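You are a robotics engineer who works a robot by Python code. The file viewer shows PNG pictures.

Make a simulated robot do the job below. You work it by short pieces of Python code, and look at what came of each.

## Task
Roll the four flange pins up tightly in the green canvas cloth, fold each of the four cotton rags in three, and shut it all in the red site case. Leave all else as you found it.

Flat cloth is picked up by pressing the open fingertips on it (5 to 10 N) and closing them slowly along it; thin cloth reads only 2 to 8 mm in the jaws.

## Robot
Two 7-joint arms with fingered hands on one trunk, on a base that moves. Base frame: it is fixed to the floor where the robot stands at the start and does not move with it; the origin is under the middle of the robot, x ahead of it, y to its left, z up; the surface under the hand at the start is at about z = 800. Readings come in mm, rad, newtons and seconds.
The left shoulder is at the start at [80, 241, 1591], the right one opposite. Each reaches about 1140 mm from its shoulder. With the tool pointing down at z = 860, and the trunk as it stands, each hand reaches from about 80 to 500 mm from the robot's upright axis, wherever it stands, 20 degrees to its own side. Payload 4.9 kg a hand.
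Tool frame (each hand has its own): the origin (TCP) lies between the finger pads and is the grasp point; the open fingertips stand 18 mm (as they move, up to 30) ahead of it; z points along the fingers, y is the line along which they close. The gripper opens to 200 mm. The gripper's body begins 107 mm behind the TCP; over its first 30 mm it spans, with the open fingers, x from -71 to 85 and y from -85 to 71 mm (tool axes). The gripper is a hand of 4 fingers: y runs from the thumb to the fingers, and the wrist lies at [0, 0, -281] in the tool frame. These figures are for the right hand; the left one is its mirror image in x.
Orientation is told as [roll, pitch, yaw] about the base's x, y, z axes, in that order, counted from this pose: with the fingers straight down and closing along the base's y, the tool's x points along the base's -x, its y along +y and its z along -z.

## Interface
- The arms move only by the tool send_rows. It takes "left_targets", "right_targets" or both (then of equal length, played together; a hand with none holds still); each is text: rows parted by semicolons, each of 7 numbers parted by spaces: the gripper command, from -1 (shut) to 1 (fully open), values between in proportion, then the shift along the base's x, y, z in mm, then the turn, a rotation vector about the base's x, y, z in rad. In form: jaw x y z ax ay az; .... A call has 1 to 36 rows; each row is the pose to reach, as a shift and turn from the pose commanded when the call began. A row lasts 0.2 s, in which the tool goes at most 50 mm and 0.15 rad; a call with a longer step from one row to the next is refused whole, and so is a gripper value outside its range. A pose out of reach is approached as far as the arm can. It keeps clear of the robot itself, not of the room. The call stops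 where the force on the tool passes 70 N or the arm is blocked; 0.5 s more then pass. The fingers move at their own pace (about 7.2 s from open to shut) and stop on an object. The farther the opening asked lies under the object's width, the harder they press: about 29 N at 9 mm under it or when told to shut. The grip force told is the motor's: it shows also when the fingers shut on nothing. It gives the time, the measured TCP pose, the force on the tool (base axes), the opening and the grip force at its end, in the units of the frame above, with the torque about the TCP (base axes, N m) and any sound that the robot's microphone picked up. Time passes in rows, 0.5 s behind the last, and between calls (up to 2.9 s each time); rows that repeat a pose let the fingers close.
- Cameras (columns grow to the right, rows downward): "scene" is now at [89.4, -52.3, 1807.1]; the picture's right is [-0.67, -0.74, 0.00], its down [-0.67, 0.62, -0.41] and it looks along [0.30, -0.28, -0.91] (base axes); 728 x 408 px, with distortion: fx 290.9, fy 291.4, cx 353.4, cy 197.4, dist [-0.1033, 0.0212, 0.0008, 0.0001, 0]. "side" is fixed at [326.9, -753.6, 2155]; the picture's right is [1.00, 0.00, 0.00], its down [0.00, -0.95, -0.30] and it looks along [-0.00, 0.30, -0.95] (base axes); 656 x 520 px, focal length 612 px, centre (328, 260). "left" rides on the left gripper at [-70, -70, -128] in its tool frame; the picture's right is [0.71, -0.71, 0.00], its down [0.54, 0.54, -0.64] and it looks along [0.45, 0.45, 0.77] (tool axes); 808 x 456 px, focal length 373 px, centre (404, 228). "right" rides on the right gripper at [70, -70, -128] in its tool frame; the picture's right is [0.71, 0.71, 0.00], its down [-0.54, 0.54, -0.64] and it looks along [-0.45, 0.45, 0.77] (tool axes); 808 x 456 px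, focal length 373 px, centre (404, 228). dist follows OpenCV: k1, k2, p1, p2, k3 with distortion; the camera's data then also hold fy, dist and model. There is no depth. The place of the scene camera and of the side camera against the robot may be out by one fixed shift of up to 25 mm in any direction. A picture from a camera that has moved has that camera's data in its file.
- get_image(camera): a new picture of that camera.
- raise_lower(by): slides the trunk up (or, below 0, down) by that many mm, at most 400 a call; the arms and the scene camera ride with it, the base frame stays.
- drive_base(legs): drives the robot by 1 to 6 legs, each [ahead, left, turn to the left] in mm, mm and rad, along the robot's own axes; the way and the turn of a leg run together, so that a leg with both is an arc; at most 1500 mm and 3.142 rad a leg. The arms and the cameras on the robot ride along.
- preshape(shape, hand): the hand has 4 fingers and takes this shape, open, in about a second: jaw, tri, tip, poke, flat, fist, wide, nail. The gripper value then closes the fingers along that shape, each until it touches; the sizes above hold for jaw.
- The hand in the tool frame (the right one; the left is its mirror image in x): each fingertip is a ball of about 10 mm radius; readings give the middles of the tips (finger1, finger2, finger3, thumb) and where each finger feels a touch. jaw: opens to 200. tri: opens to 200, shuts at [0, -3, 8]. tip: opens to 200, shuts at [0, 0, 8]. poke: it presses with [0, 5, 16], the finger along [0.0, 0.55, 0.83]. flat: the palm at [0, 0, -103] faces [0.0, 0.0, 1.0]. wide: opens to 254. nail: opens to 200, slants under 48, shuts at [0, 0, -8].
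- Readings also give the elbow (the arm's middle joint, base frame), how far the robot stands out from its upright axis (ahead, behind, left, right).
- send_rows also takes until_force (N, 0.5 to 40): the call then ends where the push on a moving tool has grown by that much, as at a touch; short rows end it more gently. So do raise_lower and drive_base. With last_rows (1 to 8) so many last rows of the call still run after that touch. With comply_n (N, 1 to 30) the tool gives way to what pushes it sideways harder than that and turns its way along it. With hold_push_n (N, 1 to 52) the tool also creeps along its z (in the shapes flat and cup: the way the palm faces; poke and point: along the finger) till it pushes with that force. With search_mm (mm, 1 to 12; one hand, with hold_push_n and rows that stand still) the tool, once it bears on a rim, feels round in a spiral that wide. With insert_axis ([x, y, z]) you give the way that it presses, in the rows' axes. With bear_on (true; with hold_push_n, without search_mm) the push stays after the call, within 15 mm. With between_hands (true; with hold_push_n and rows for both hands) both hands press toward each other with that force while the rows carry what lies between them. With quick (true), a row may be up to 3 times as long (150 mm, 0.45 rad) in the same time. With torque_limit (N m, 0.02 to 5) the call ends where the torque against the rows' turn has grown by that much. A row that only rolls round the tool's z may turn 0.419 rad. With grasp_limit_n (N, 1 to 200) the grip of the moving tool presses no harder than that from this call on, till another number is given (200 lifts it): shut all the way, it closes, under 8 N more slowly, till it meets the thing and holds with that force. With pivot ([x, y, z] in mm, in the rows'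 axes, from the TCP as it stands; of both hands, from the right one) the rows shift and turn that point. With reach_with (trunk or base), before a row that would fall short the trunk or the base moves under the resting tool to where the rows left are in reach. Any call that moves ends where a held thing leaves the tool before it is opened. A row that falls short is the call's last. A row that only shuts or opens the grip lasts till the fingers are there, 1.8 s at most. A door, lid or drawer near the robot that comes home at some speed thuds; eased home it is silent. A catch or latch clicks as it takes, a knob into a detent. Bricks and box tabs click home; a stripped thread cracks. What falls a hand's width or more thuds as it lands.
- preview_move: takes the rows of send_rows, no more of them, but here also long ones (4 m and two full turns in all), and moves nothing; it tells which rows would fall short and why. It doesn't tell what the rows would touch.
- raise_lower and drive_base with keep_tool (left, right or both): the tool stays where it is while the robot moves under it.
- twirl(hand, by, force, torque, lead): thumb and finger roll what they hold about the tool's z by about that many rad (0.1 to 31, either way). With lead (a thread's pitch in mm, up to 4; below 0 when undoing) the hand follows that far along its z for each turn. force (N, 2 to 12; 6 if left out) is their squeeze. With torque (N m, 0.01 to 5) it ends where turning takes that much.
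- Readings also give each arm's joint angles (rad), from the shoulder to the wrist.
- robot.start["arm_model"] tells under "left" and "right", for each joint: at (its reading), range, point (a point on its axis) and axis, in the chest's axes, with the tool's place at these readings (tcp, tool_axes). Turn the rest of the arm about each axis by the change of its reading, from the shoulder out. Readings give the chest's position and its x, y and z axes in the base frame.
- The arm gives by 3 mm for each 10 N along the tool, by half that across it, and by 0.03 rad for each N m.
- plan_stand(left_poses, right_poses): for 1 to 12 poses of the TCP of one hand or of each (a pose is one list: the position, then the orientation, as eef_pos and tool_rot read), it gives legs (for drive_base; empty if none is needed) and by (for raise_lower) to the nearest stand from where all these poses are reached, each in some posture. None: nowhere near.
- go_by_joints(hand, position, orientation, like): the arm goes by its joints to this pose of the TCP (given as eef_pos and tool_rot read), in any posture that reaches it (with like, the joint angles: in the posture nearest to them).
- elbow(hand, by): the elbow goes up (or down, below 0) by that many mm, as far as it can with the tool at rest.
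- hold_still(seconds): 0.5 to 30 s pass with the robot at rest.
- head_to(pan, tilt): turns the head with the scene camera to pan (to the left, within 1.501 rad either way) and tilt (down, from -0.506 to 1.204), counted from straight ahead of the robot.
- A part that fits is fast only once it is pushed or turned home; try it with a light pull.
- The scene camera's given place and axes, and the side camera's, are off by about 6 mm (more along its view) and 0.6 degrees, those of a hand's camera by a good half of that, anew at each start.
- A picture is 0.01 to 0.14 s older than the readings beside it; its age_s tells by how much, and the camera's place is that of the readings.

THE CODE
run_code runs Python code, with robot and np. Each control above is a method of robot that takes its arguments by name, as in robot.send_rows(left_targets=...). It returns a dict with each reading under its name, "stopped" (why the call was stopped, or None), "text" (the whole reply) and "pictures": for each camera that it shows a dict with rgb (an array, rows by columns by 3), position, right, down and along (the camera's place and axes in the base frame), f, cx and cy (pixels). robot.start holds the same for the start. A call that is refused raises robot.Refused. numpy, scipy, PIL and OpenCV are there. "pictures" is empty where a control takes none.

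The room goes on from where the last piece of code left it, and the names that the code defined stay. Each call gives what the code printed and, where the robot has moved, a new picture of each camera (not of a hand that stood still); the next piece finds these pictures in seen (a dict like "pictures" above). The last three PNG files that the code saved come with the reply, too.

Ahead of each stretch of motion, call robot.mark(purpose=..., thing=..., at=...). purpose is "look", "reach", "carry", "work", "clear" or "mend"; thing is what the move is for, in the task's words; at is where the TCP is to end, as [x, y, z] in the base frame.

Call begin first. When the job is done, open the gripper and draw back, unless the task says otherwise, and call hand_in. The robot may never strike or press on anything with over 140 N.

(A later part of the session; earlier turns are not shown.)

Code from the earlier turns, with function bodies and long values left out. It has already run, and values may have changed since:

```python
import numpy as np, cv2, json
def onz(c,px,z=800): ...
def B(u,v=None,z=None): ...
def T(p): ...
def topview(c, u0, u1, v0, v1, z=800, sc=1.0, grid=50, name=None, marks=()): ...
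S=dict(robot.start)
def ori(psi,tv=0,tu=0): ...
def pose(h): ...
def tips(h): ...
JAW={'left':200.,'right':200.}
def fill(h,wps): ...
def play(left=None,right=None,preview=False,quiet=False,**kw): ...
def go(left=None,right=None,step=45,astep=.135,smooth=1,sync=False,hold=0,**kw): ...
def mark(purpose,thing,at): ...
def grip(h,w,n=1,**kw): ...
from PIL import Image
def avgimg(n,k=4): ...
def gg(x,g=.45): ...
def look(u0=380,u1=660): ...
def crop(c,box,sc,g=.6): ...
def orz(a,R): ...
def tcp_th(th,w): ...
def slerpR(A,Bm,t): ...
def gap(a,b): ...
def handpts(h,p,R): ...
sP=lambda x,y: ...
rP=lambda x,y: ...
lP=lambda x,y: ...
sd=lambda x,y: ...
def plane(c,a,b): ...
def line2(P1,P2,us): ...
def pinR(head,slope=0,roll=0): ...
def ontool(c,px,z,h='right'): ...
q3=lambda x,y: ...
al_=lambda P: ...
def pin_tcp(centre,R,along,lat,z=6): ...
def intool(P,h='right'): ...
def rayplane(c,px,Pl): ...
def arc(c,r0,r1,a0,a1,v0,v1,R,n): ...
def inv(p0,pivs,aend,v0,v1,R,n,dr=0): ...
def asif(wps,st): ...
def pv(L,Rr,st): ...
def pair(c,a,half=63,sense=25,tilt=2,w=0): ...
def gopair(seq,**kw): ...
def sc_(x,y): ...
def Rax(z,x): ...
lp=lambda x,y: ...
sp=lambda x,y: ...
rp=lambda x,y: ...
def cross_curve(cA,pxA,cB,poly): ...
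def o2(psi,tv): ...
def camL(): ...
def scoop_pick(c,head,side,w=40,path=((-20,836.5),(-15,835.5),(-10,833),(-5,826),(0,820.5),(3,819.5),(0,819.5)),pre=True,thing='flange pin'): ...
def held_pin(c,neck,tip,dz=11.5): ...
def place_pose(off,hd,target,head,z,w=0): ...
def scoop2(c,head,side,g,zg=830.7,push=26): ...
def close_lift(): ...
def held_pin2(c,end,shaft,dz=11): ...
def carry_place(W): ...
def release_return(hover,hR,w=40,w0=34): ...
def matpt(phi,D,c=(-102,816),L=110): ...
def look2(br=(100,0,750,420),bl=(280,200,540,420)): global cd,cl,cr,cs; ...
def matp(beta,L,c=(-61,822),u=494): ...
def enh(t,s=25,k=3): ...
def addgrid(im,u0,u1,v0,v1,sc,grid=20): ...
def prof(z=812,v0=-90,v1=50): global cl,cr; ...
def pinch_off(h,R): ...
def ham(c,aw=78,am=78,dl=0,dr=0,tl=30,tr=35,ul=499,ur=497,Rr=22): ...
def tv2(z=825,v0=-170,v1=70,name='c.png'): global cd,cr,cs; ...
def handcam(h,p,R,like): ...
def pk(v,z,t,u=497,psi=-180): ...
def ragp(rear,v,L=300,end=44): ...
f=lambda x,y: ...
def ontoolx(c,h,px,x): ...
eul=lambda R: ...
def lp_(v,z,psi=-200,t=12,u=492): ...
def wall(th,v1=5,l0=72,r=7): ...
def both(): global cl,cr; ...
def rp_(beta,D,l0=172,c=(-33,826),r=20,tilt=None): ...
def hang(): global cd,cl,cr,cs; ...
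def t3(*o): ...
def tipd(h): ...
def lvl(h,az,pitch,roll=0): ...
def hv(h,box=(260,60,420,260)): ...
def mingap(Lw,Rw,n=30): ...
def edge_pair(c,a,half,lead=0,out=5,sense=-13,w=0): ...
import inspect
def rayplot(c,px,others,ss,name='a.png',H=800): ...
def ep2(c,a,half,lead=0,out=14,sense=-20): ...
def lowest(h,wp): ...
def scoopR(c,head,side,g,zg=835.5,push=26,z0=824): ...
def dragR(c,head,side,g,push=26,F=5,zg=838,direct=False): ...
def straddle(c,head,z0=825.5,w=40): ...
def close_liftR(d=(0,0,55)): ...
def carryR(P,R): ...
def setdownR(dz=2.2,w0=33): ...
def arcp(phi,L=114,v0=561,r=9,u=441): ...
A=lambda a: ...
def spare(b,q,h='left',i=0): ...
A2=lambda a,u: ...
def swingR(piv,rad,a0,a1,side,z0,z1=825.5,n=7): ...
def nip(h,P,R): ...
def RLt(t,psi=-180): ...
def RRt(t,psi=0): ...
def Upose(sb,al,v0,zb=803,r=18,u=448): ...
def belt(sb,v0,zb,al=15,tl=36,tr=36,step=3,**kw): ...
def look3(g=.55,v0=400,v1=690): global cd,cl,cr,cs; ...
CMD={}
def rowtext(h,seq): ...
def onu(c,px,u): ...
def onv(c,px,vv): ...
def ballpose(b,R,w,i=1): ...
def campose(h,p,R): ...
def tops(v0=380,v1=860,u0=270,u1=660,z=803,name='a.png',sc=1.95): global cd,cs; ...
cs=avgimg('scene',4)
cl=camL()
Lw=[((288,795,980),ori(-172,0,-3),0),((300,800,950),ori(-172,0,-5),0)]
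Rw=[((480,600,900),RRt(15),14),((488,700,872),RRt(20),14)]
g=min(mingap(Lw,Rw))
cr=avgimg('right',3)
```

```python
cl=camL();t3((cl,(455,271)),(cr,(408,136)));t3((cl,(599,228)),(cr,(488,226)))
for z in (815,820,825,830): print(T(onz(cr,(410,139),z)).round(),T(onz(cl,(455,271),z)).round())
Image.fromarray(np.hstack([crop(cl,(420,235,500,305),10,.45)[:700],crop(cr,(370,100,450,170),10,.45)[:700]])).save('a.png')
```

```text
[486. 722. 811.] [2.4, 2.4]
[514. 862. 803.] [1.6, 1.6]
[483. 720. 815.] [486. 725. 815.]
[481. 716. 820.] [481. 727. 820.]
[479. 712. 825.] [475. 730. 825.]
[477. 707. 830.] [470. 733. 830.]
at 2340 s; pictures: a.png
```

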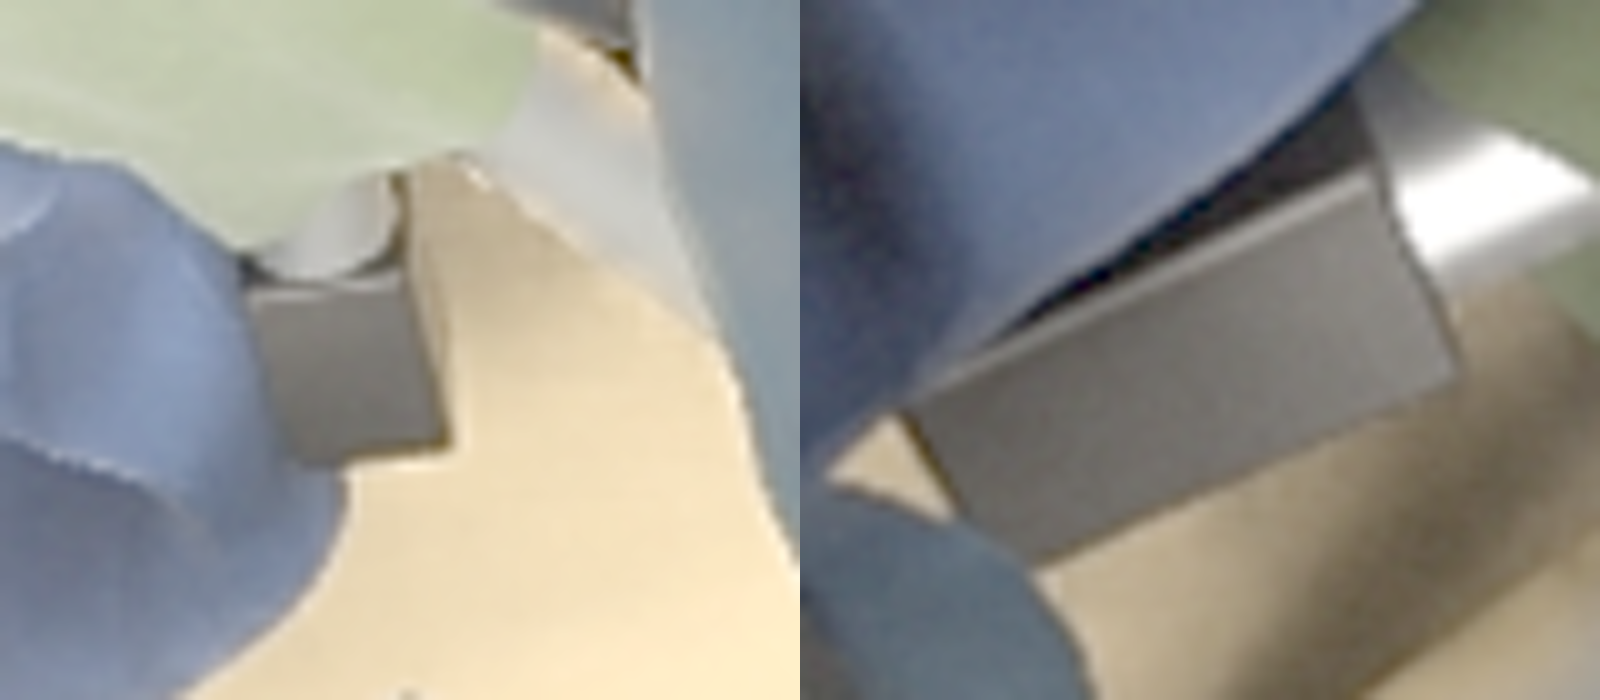

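```python
R=RRt(6);mark('mend','flange pin',(481,701,833))
W=ballpose((481,718,840),R,14)
go(right=[W],step=10,quiet=True)
r=play(right=[ballpose((481,718,z),R,14) for z in (836,832,829,827,825,823,821)],until_force=7);print(tips('right'))
mark('mend','green canvas cloth',(200,930,1040))
r=go(left=[((255,850,975),ori(-172,5,-5),0),((205,925,1015),ori(-172,10,-5),0)],step=10,hold=2,grasp_limit_n=22)
print(tipd('left'));tops(v0=560,v1=1040);cr=avgimg('right',3);Image.fromarray(gg(cr['rgb'],.55)).save('b.png')
```

```text
STOPPED: stopped in row 7 (right hand): the force on the tool changed by as much as was asked; the commanded pose now lies on the row's line, as far along as the tool got
  > right_touch: [-, [1.8, 14.1, 19.0], -, -]
  > right joints allow a turn about the tool's z of: [3.491, -2.618]
  > stopped in row 7 (right hand): the force on the tool changed by as much as was asked; the commanded pose now lies on the row's line, as far along as the tool got
right T [481.8 701.4 835. ] psi,tv,tu [-0.   0.1  6.2] F [-0.3 -0.2  4.2] w 14.7 g 0.1 q [-0.54, 0.9, -1.44, 0.57, 1.13, -0.98, -0.4]
t 2343.3 stand [ -47.3  372.     0.3 1600.6]
[[335.5 699.9 848.9]
 [481.7 718.4 828.6]
 [628.  701.2 847.1]
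 [482.2 686.5 826.3]]
  > left_mean force: [0.65, 1.02, -1.83]
  > right_mean force: [0.96, 1.12, 5.49]
  > right_touch: [-, [-3.3, 16.4, 19.6], -, -]
  > left joints allow a turn about the tool's z of: [1.92, -4.014]
left T [ 204.5  925.  1014.6] psi,tv,tu [-172.     9.9   -4.7] F [-0.3  1.1 -1.9] w 0.0 g 9.7 q [1.71, 1.63, -2.45, 2.1, 1.28, -0.92, -1.02]
t 2347.7 stand [ -47.3  372.     0.3 1600.6]
19.1
at 2348 s; pictures: scene, right, left, side, a.png, b.png
```

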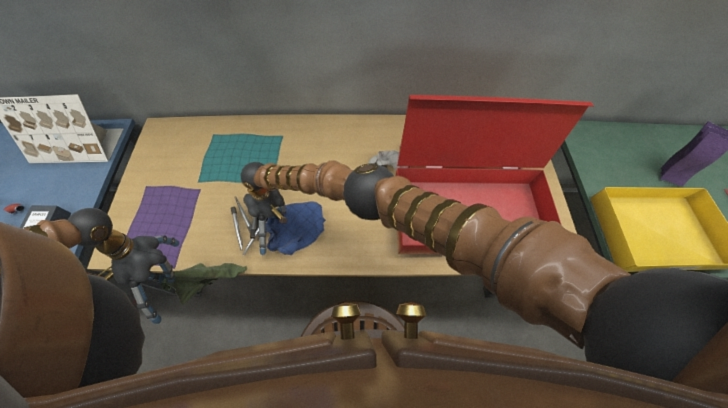

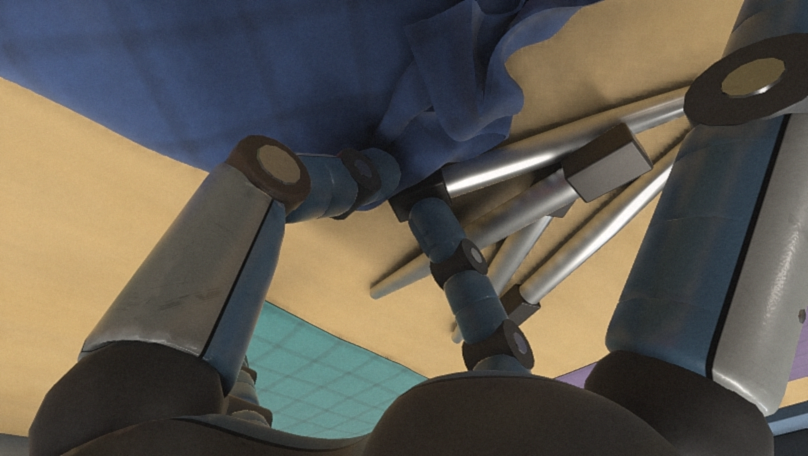

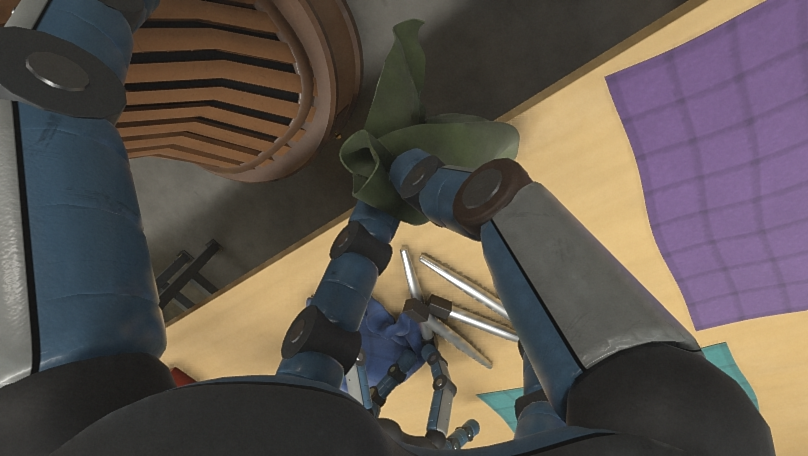

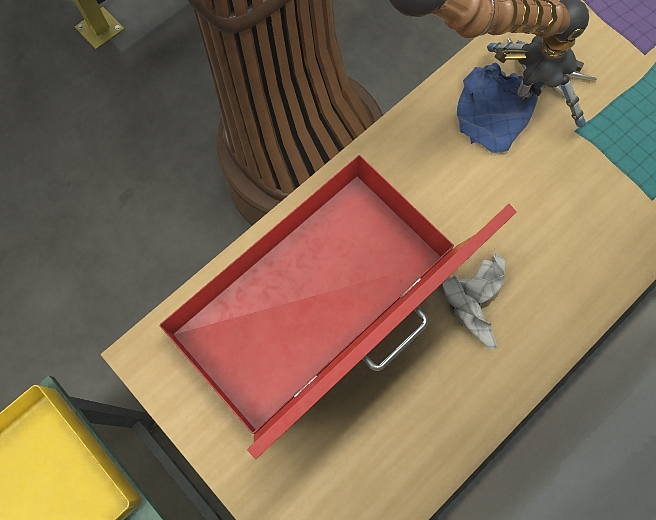

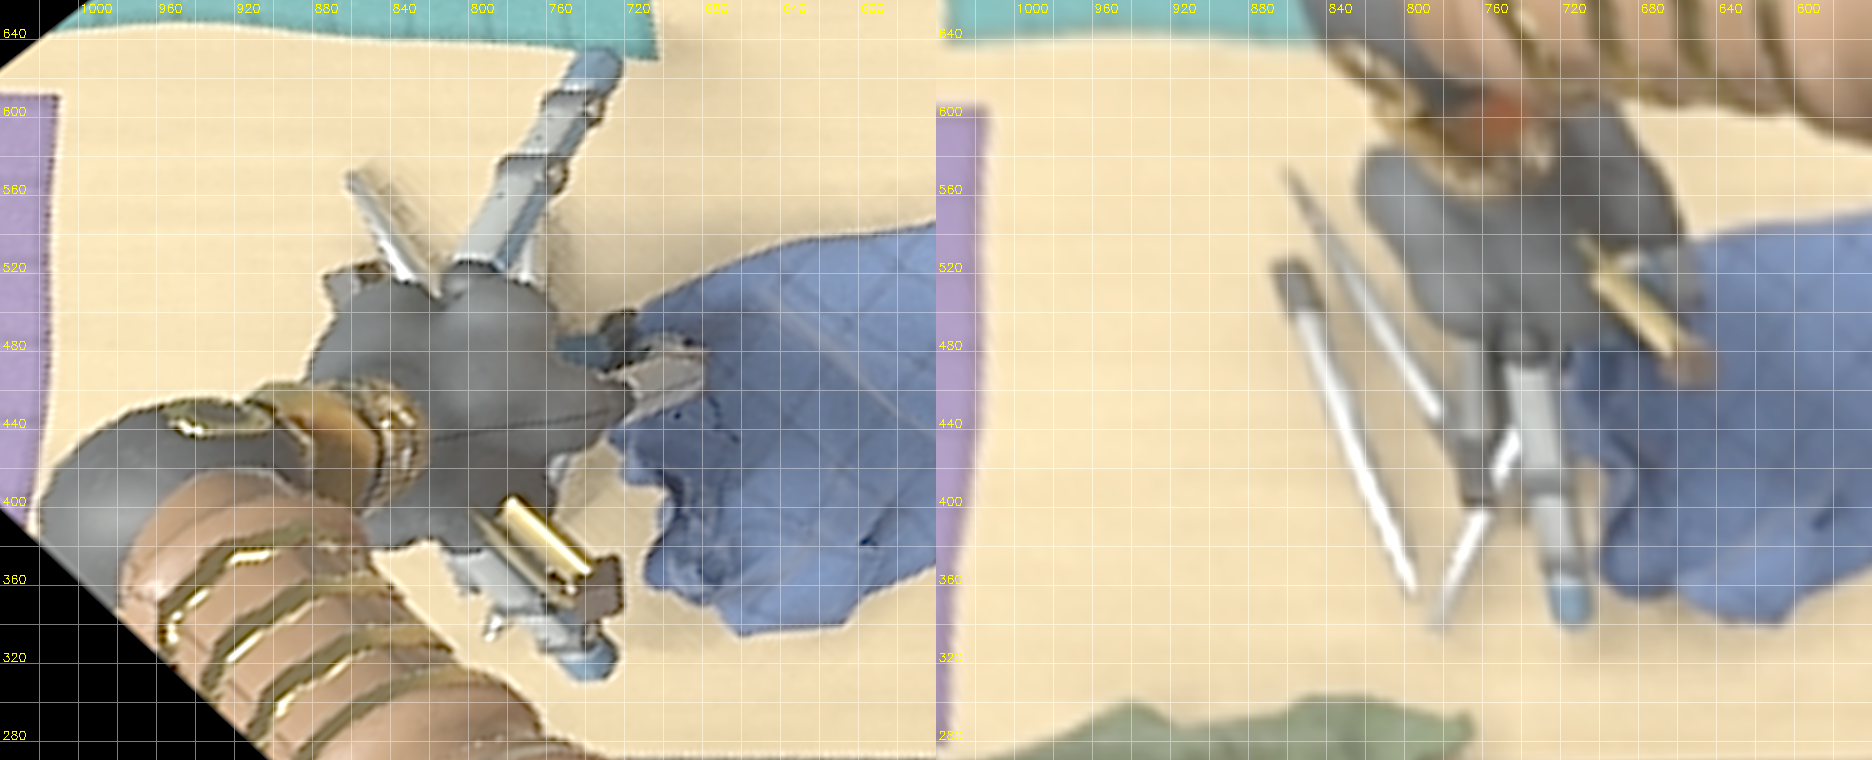

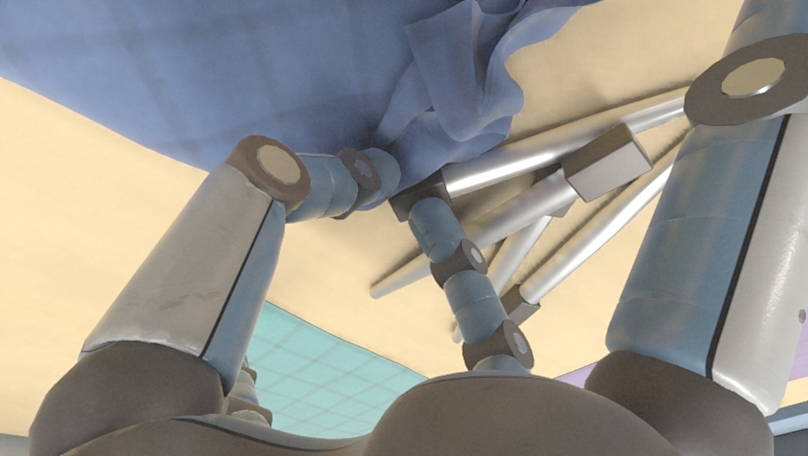

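```python
mark('mend','green canvas cloth',(520,945,830))
p,R=pose('right');p=T(p)
Lw=[((250,945,1090),ori(-172,5,-5),0),((330,950,1060),ori(-172,0,-5),0),((450,950,930),ori(-172,0,0),0),((540,950,835),ori(-172,0,0),0)]
Rw=[(p+[0,-5,30],R,14),((450,600,930),ori(-10),30),((420,480,980),ori(-20),44),((400,430,1000),ori(-25),44)]
r=go(left=Lw,right=Rw,sync=True,step=28,smooth=2,quiet=True)
grip('left',40,6,quiet=True)
mark('clear','green canvas cloth',(450,900,1000))
r=go(left=[((535,950,880),ori(-172),40),((450,900,1000),ori(-150),44)],step=30)
tops(v0=440,v1=1040,sc=1.55);cr=avgimg('right',3);Image.fromarray(gg(topview(cr,300,600,460,780,z=805,sc=3.5,grid=20),.55)).save('b.png')
```

```text
> left joints allow a turn about the tool's z of: [2.618, -4.363]
left T [ 450.8  899.8 1000.1] psi,tv,tu [-150.    -0.     0.2] F [-0.4  1.9 -0.6] w 42.6 g 0.1 q [1.41, 1.42, -2.19, 1.82, 1.22, -1.03, -0.5]
t 2357.4 stand [ -47.3  372.     0.3 1600.4]
at 2357 s; pictures: scene, right, left, side, a.png, b.png
```

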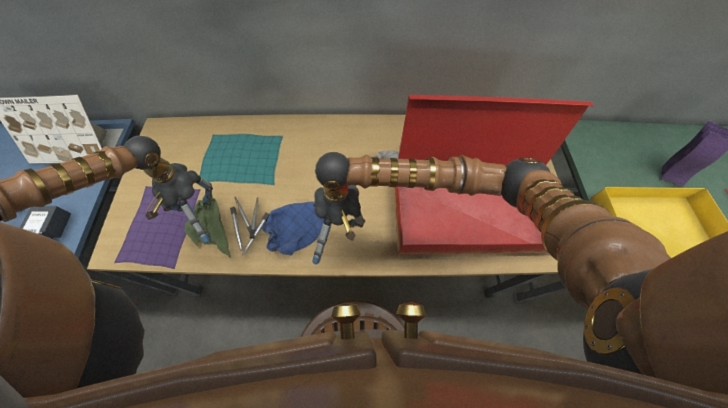

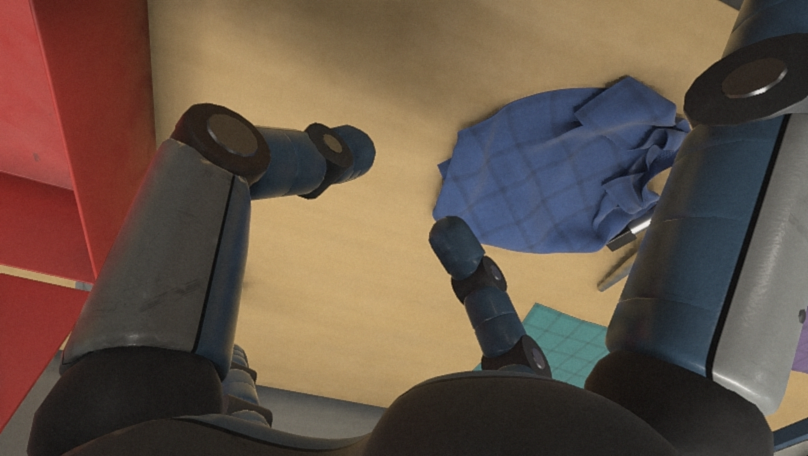

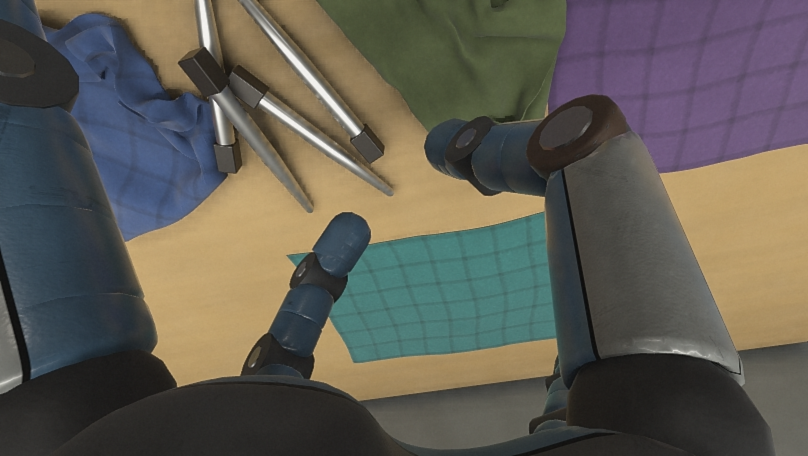

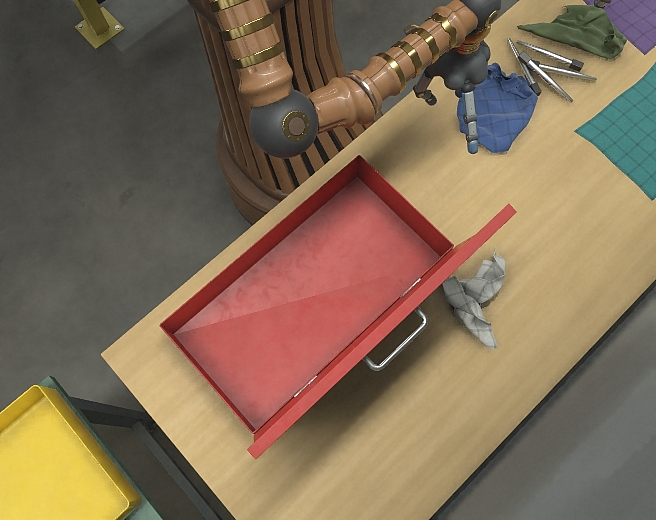

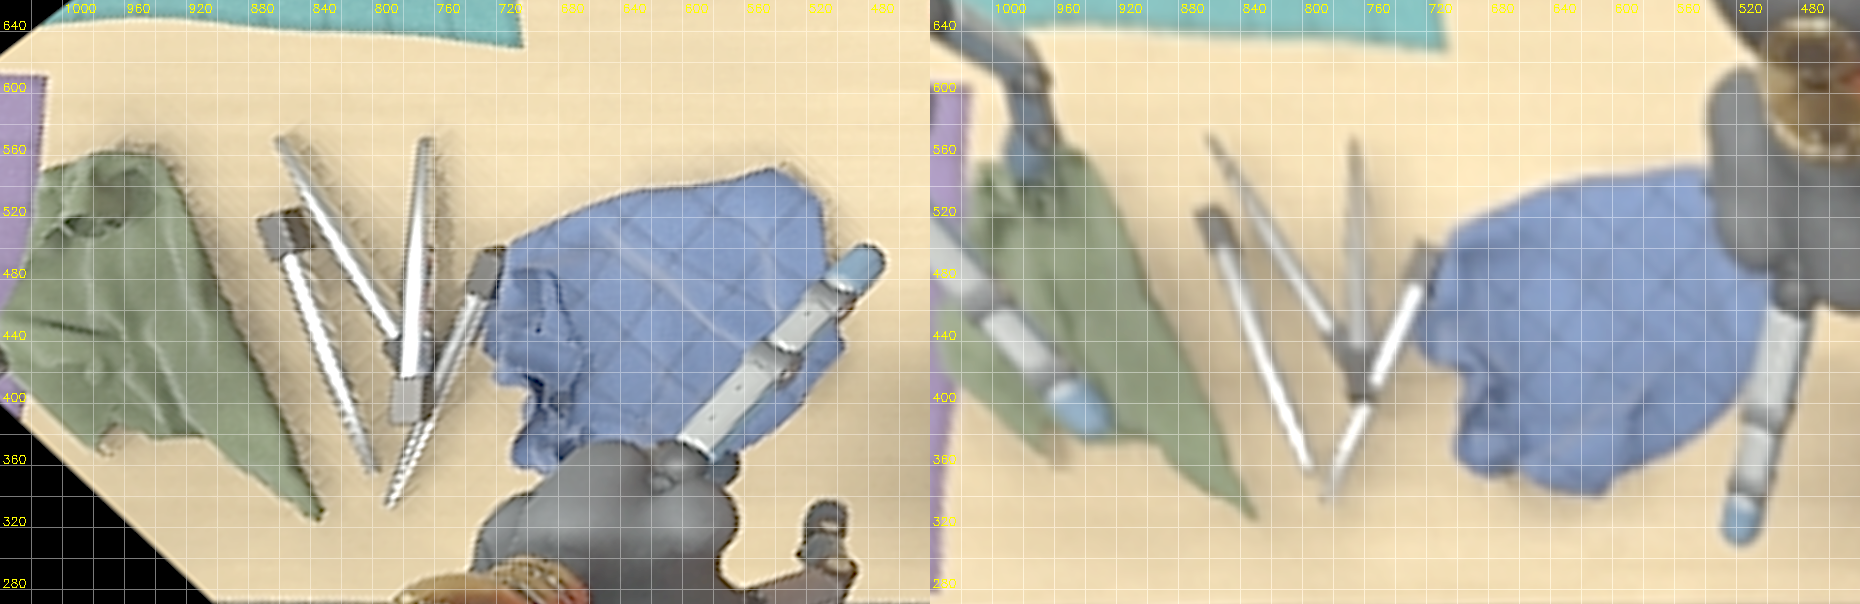

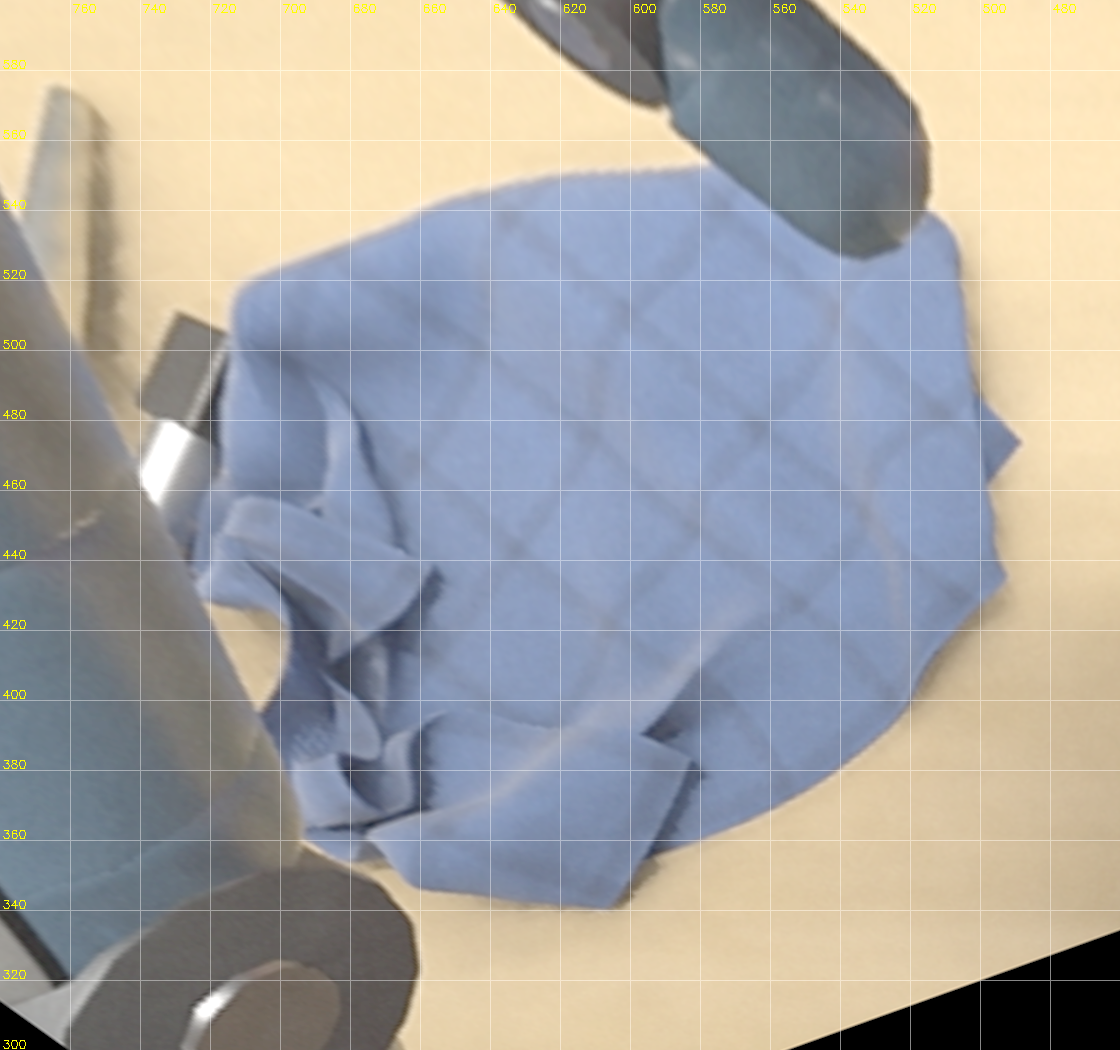

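```python
def bp(h,b,R,w,i):
    "TCP so that ball i (1 finger, 3 thumb) stands at b"
    y=(w/2+10)*(1 if i==1 else -1)
    off=T(B(np.array([500.,0,900]))+R@np.array([0,y,8.]))-np.array([500.,0,900]);return (np.array(b,float)-off,R,w)
mark('mend','cotton rag',(473,505,850))
RA=RRt(22);RB=RLt(22)
Lw=[((440,760,950),ori(-170,0,-10),20),bp('left',(436,668,850),RB,14,3)]
Rw=[((450,460,920),ori(-10,0,10),20),bp('right',(473,478,835),RA,14,3)]
g=min(mingap(Lw,Rw));print(g);assert g[0]>45
r=go(left=Lw,right=Rw,sync=True,step=25,hold=2)
cl=camL();cr=avgimg('right',3)
Image.fromarray(np.hstack([gg(topview(cl,370,510,610,750,z=812,sc=6,grid=10),.5),gg(topview(cr,400,540,440,580,z=803,sc=6,grid=10),.5)])).save('a.png');print(tips('left'),tips('right'))
```

```text
(95, 163)
  > left_mean force: [-1.2, 1.47, -1.49]
  > right_mean force: [-0.97, 0.67, 0.04]
  > left joints allow a turn about the tool's z of: [2.094, -4.538]
  > right joints allow a turn about the tool's z of: [4.014, -3.316]
left T [435.3 655.3 864.2] psi,tv,tu [179.9  -0.2 -22.1] F [-1.9  0.2 -1.6] w 13.7 g 0.1 q [1.27, 1.09, -2.3, 1.68, 1.3, -0.75, -1.04]
right T [473.3 490.  848.7] psi,tv,tu [-0.4 -0.3 21.9] F [-1.4 -0.2  0.2] w 14.5 g 0.0 q [0.47, 0.78, -1.92, 1.44, 0.92, -0.87, -0.37]
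t 2361.1 stand [ -47.3  372.     0.3 1601.3]
[[292.3 660.4 874.2]
 [435.8 637.  864. ]
 [579.4 659.4 875. ]
 [435.6 667.2 851.1]] [[330.8 486.2 857.4]
 [473.1 507.1 848.2]
 [618.2 483.9 860.3]
 [473.2 476.9 835.1]]
at 2361 s; pictures: scene, right, left, side, a.png
```

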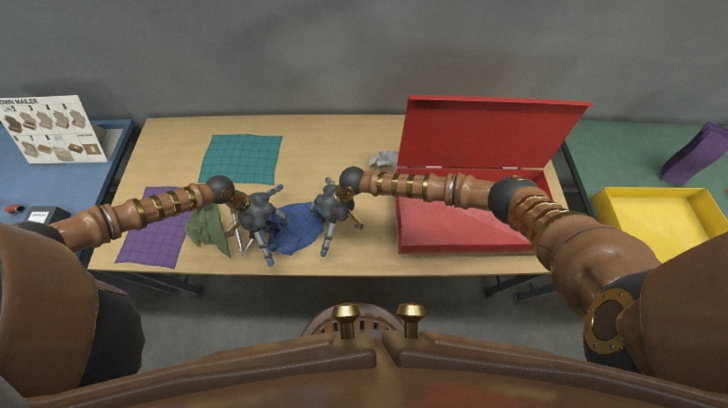

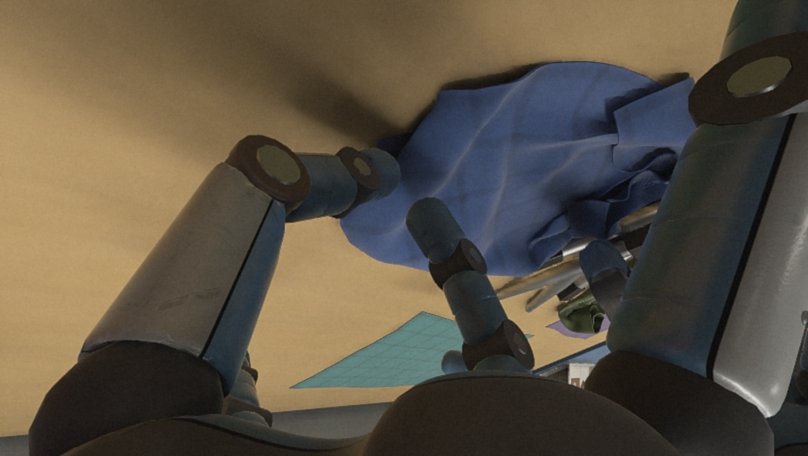

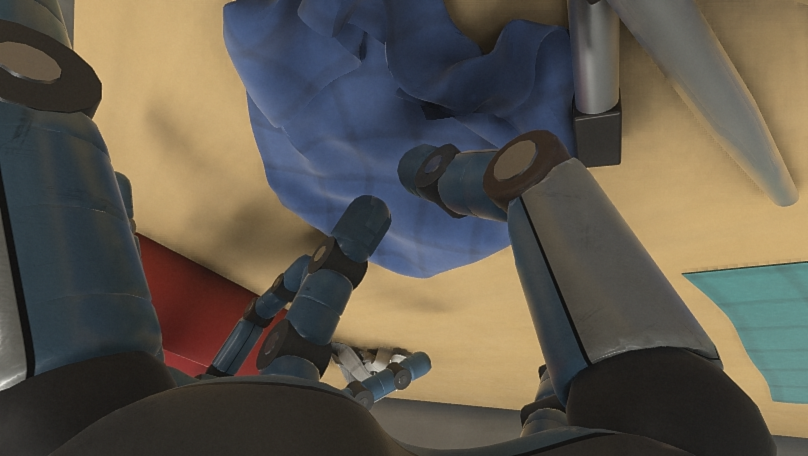

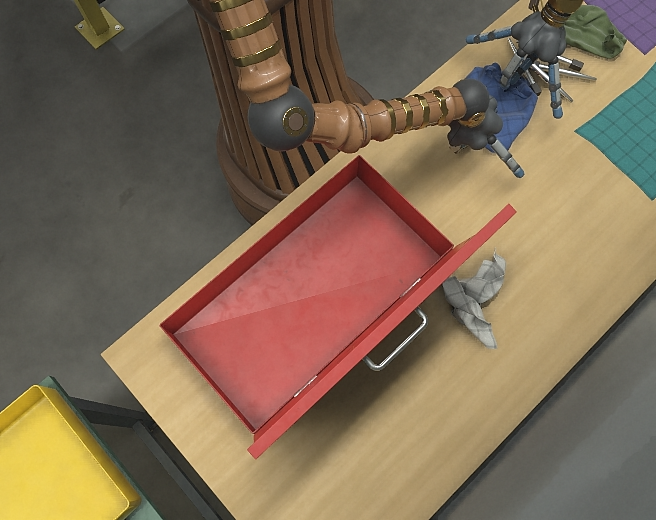

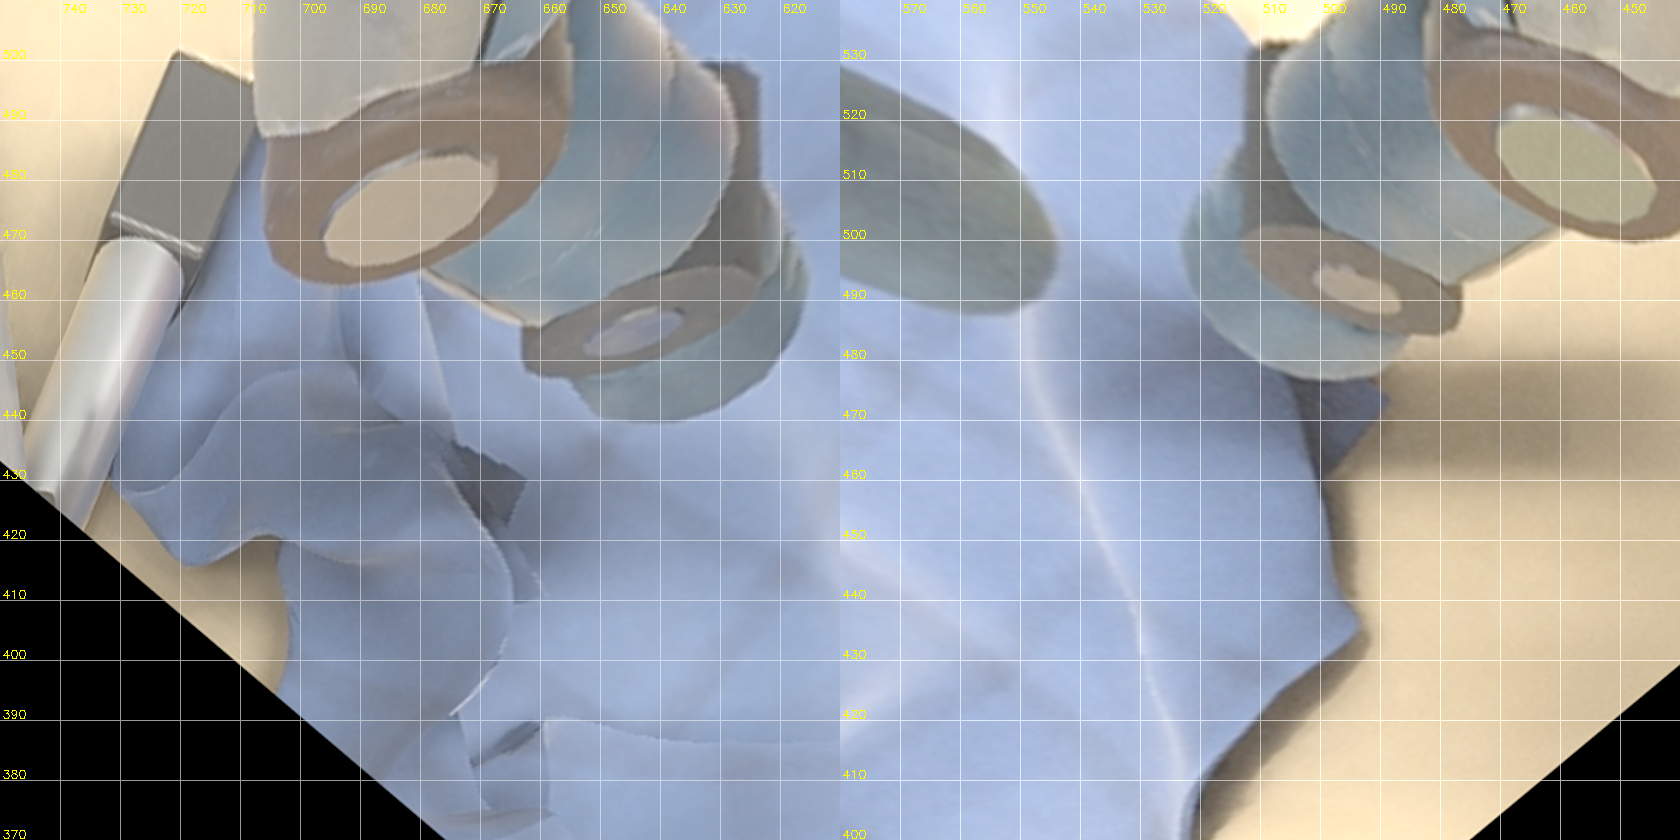

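```python
mark('mend','cotton rag',(473,509,824))
Lw=[bp('left',(431,660,828),RB,14,3),bp('left',(431,664,821),RB,14,3),bp('left',(431,668,818),RB,14,3)]
Rw=[bp('right',(473,486,818),RA,14,3),bp('right',(473,492,814.5),RA,14,3),bp('right',(473,497,813.5),RA,14,3)]
go(left=Lw,right=Rw,sync=True,step=6,smooth=0,quiet=True)
play(left=[Lw[-1]]*4,right=[Rw[-1]]*4,hold_push_n=5,quiet=True)
print(tips('left')[3],tips('right')[3],T(S['left_force']),T(S['right_force']))
pl=T(pose('left')[0]);pr=T(pose('right')[0]);mark('mend','cotton rag',pr+[-8,-70,0])
n=10
r=play(left=[(pl,RB,14)]*n,right=[(pr+np.array([-8,-70,0])*(i+1)/n,RA,14) for i in range(n)],hold_push_n=5)
cr=avgimg('right',3);tops(v0=300,v1=780)
Image.fromarray(gg(topview(cr,380,560,390,600,z=803,sc=5,grid=10),.5)).save('b.png');print(tips('left')[3],tips('right')[3])
```

```text
[431.4 664.2 812.3] [473.7 498.1 811.1] [-0.1  0.4 -0.1] [-1.3  0.2  2.2]
  > right_touch: [-, -, -, [1.6, -13.3, 16.9]]
  > left joints allow a turn about the tool's z of: [1.92, -4.538]
  > right joints allow a turn about the tool's z of: [4.014, -3.316]
left T [430.8 650.4 824.5] psi,tv,tu [-179.9   -0.   -22.3] F [-1.3 -1.1  7.1] w 13.9 g 0.0 q [1.25, 1.03, -2.32, 1.57, 1.31, -0.72, -1.1]
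right T [464.6 448.4 820.8] psi,tv,tu [-0.3 -0.1 22.6] F [-0.3  5.9 17.4] w 13.2 g 0.1 q [0.58, 0.76, -1.98, 1.43, 0.93, -0.82, -0.46]
t 2366.7 stand [ -47.3  372.     0.3 1601.4]
[431.  662.2 811.3] [464.4 439.  810.9]
at 2367 s; pictures: scene, right, left, side, a.png, b.png
```

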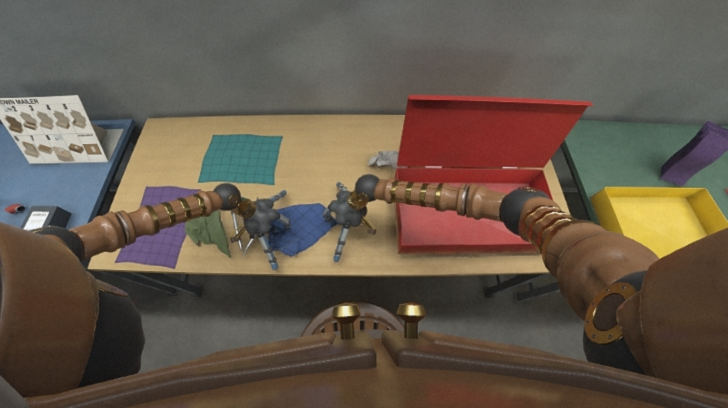

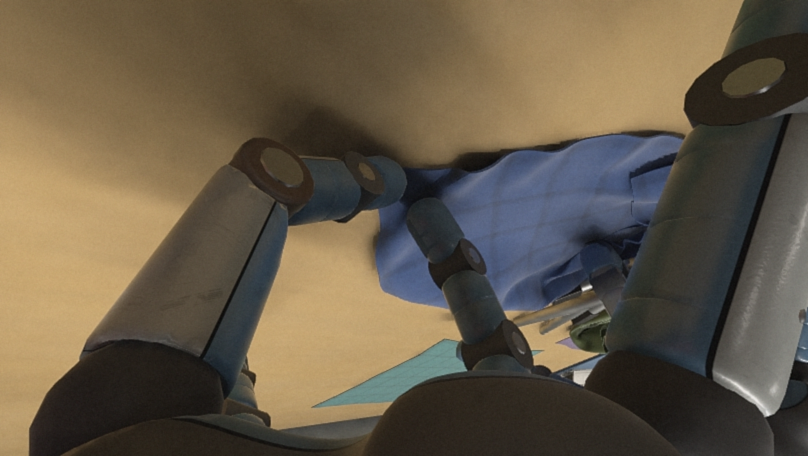

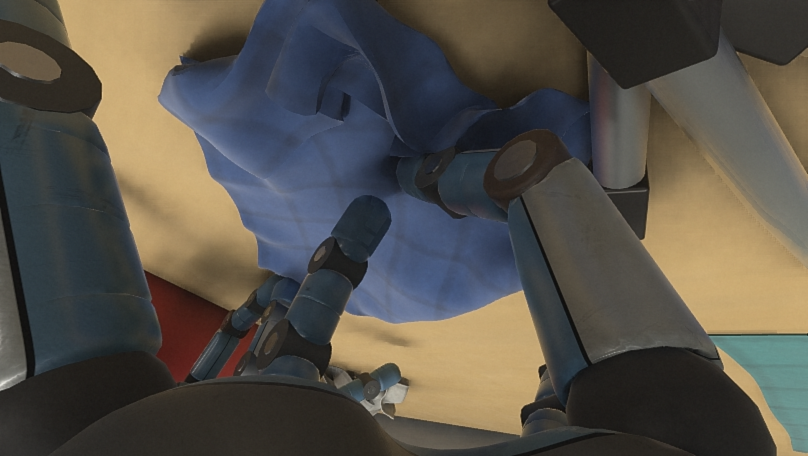

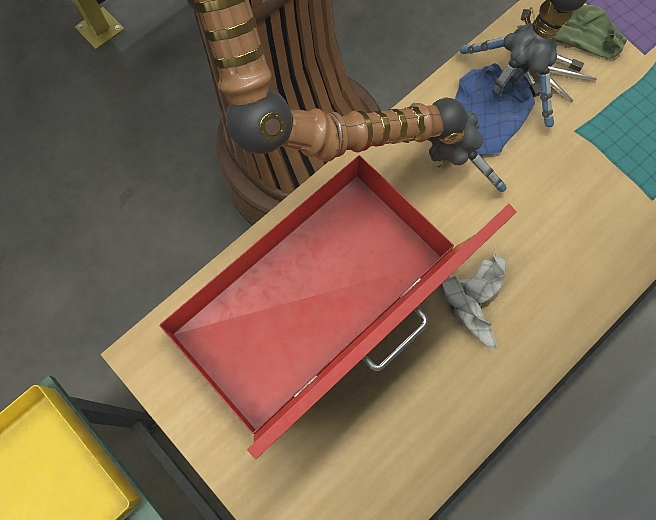

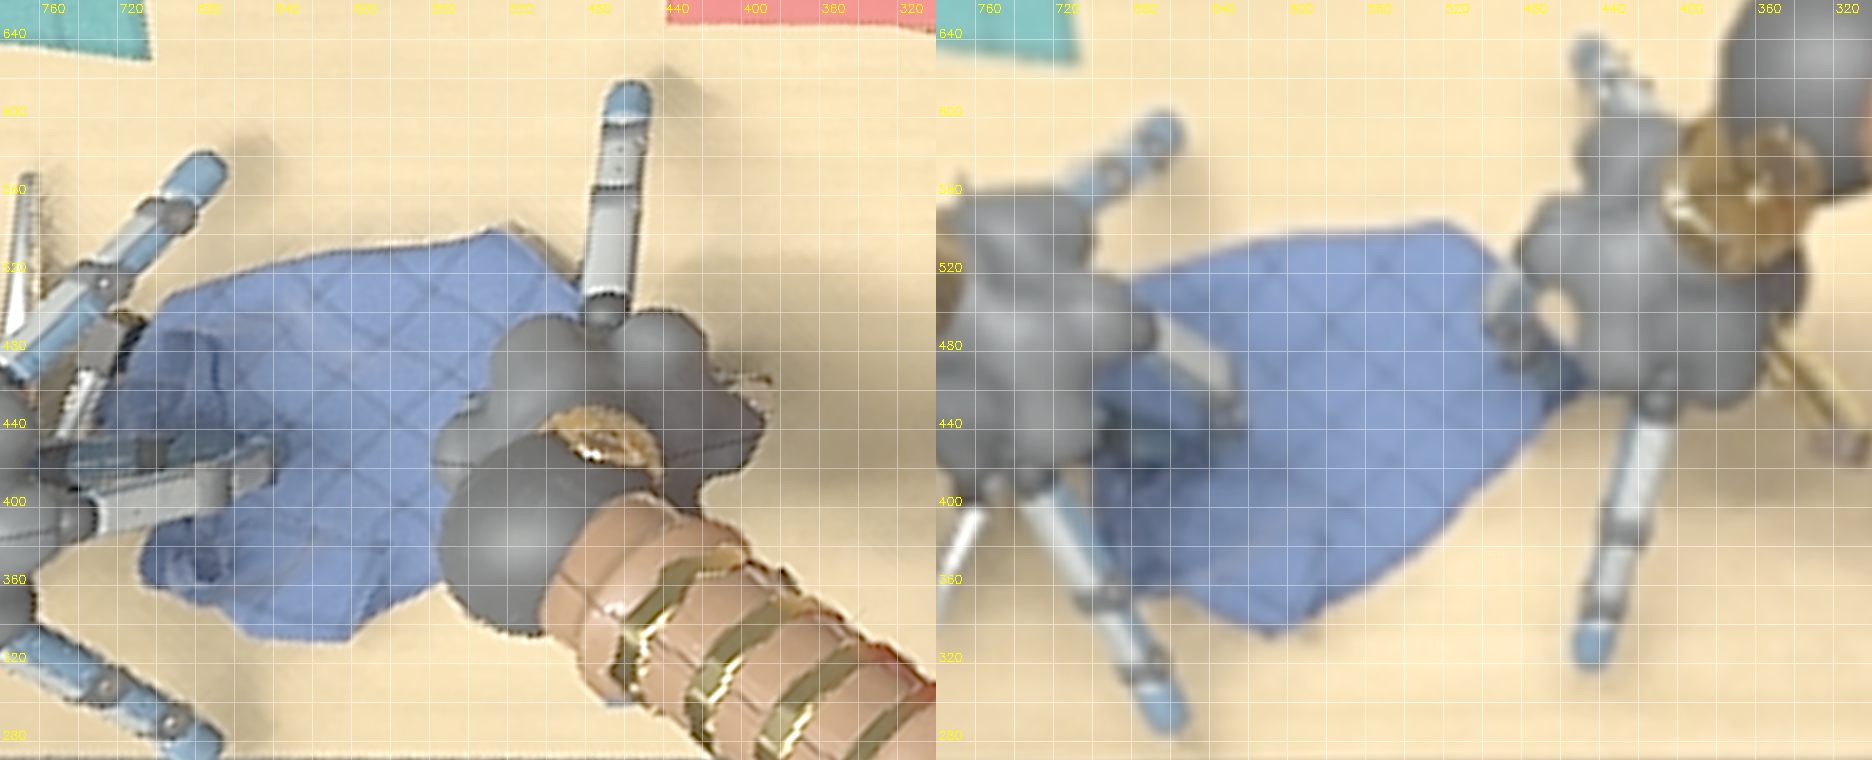

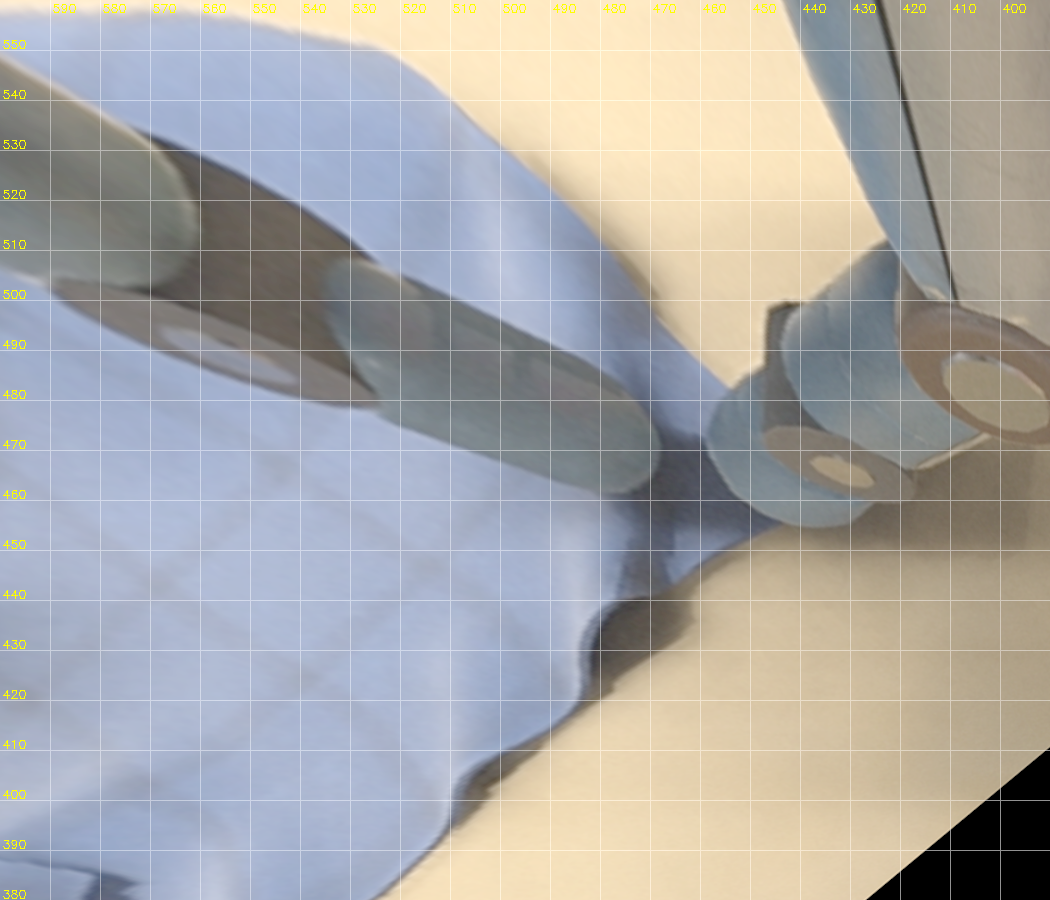

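```python
tops(200,1060,270,700,sc=1.1)
cl=camL();cr=avgimg('right',3)
Image.fromarray(np.hstack([gg(cl['rgb'],.55),gg(cr['rgb'],.55)])).save('b.png')
Image.fromarray(np.vstack([cv2.resize(gg(cs['rgb'],.7),(1456,816))])).save('c.png')
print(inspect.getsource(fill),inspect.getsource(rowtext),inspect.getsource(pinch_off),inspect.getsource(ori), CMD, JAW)
print(tips('left'),tips('right'),T(S['left_force']),T(S['right_force']))
```

```text
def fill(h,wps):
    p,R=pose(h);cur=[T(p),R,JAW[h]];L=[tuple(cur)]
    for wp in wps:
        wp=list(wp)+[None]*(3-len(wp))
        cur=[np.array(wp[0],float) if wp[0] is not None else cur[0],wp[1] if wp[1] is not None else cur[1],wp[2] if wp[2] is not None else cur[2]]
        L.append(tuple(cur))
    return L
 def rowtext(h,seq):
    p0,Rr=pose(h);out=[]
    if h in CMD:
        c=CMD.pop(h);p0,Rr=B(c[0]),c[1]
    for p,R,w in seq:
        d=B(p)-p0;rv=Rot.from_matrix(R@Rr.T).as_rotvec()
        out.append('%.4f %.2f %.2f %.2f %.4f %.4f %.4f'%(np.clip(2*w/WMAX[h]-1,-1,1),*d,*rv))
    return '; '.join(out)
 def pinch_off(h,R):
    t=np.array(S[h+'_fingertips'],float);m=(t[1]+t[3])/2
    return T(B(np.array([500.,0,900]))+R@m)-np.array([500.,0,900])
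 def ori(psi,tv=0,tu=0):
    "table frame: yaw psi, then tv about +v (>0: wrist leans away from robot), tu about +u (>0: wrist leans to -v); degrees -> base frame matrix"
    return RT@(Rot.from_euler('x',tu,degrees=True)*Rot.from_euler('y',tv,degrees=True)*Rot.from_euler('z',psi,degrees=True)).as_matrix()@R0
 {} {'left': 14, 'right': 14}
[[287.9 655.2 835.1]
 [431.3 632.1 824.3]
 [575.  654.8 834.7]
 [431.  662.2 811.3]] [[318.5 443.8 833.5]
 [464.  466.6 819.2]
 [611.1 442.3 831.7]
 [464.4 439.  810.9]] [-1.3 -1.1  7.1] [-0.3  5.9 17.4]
at 2367 s; pictures: a.png, b.png, c.png
```

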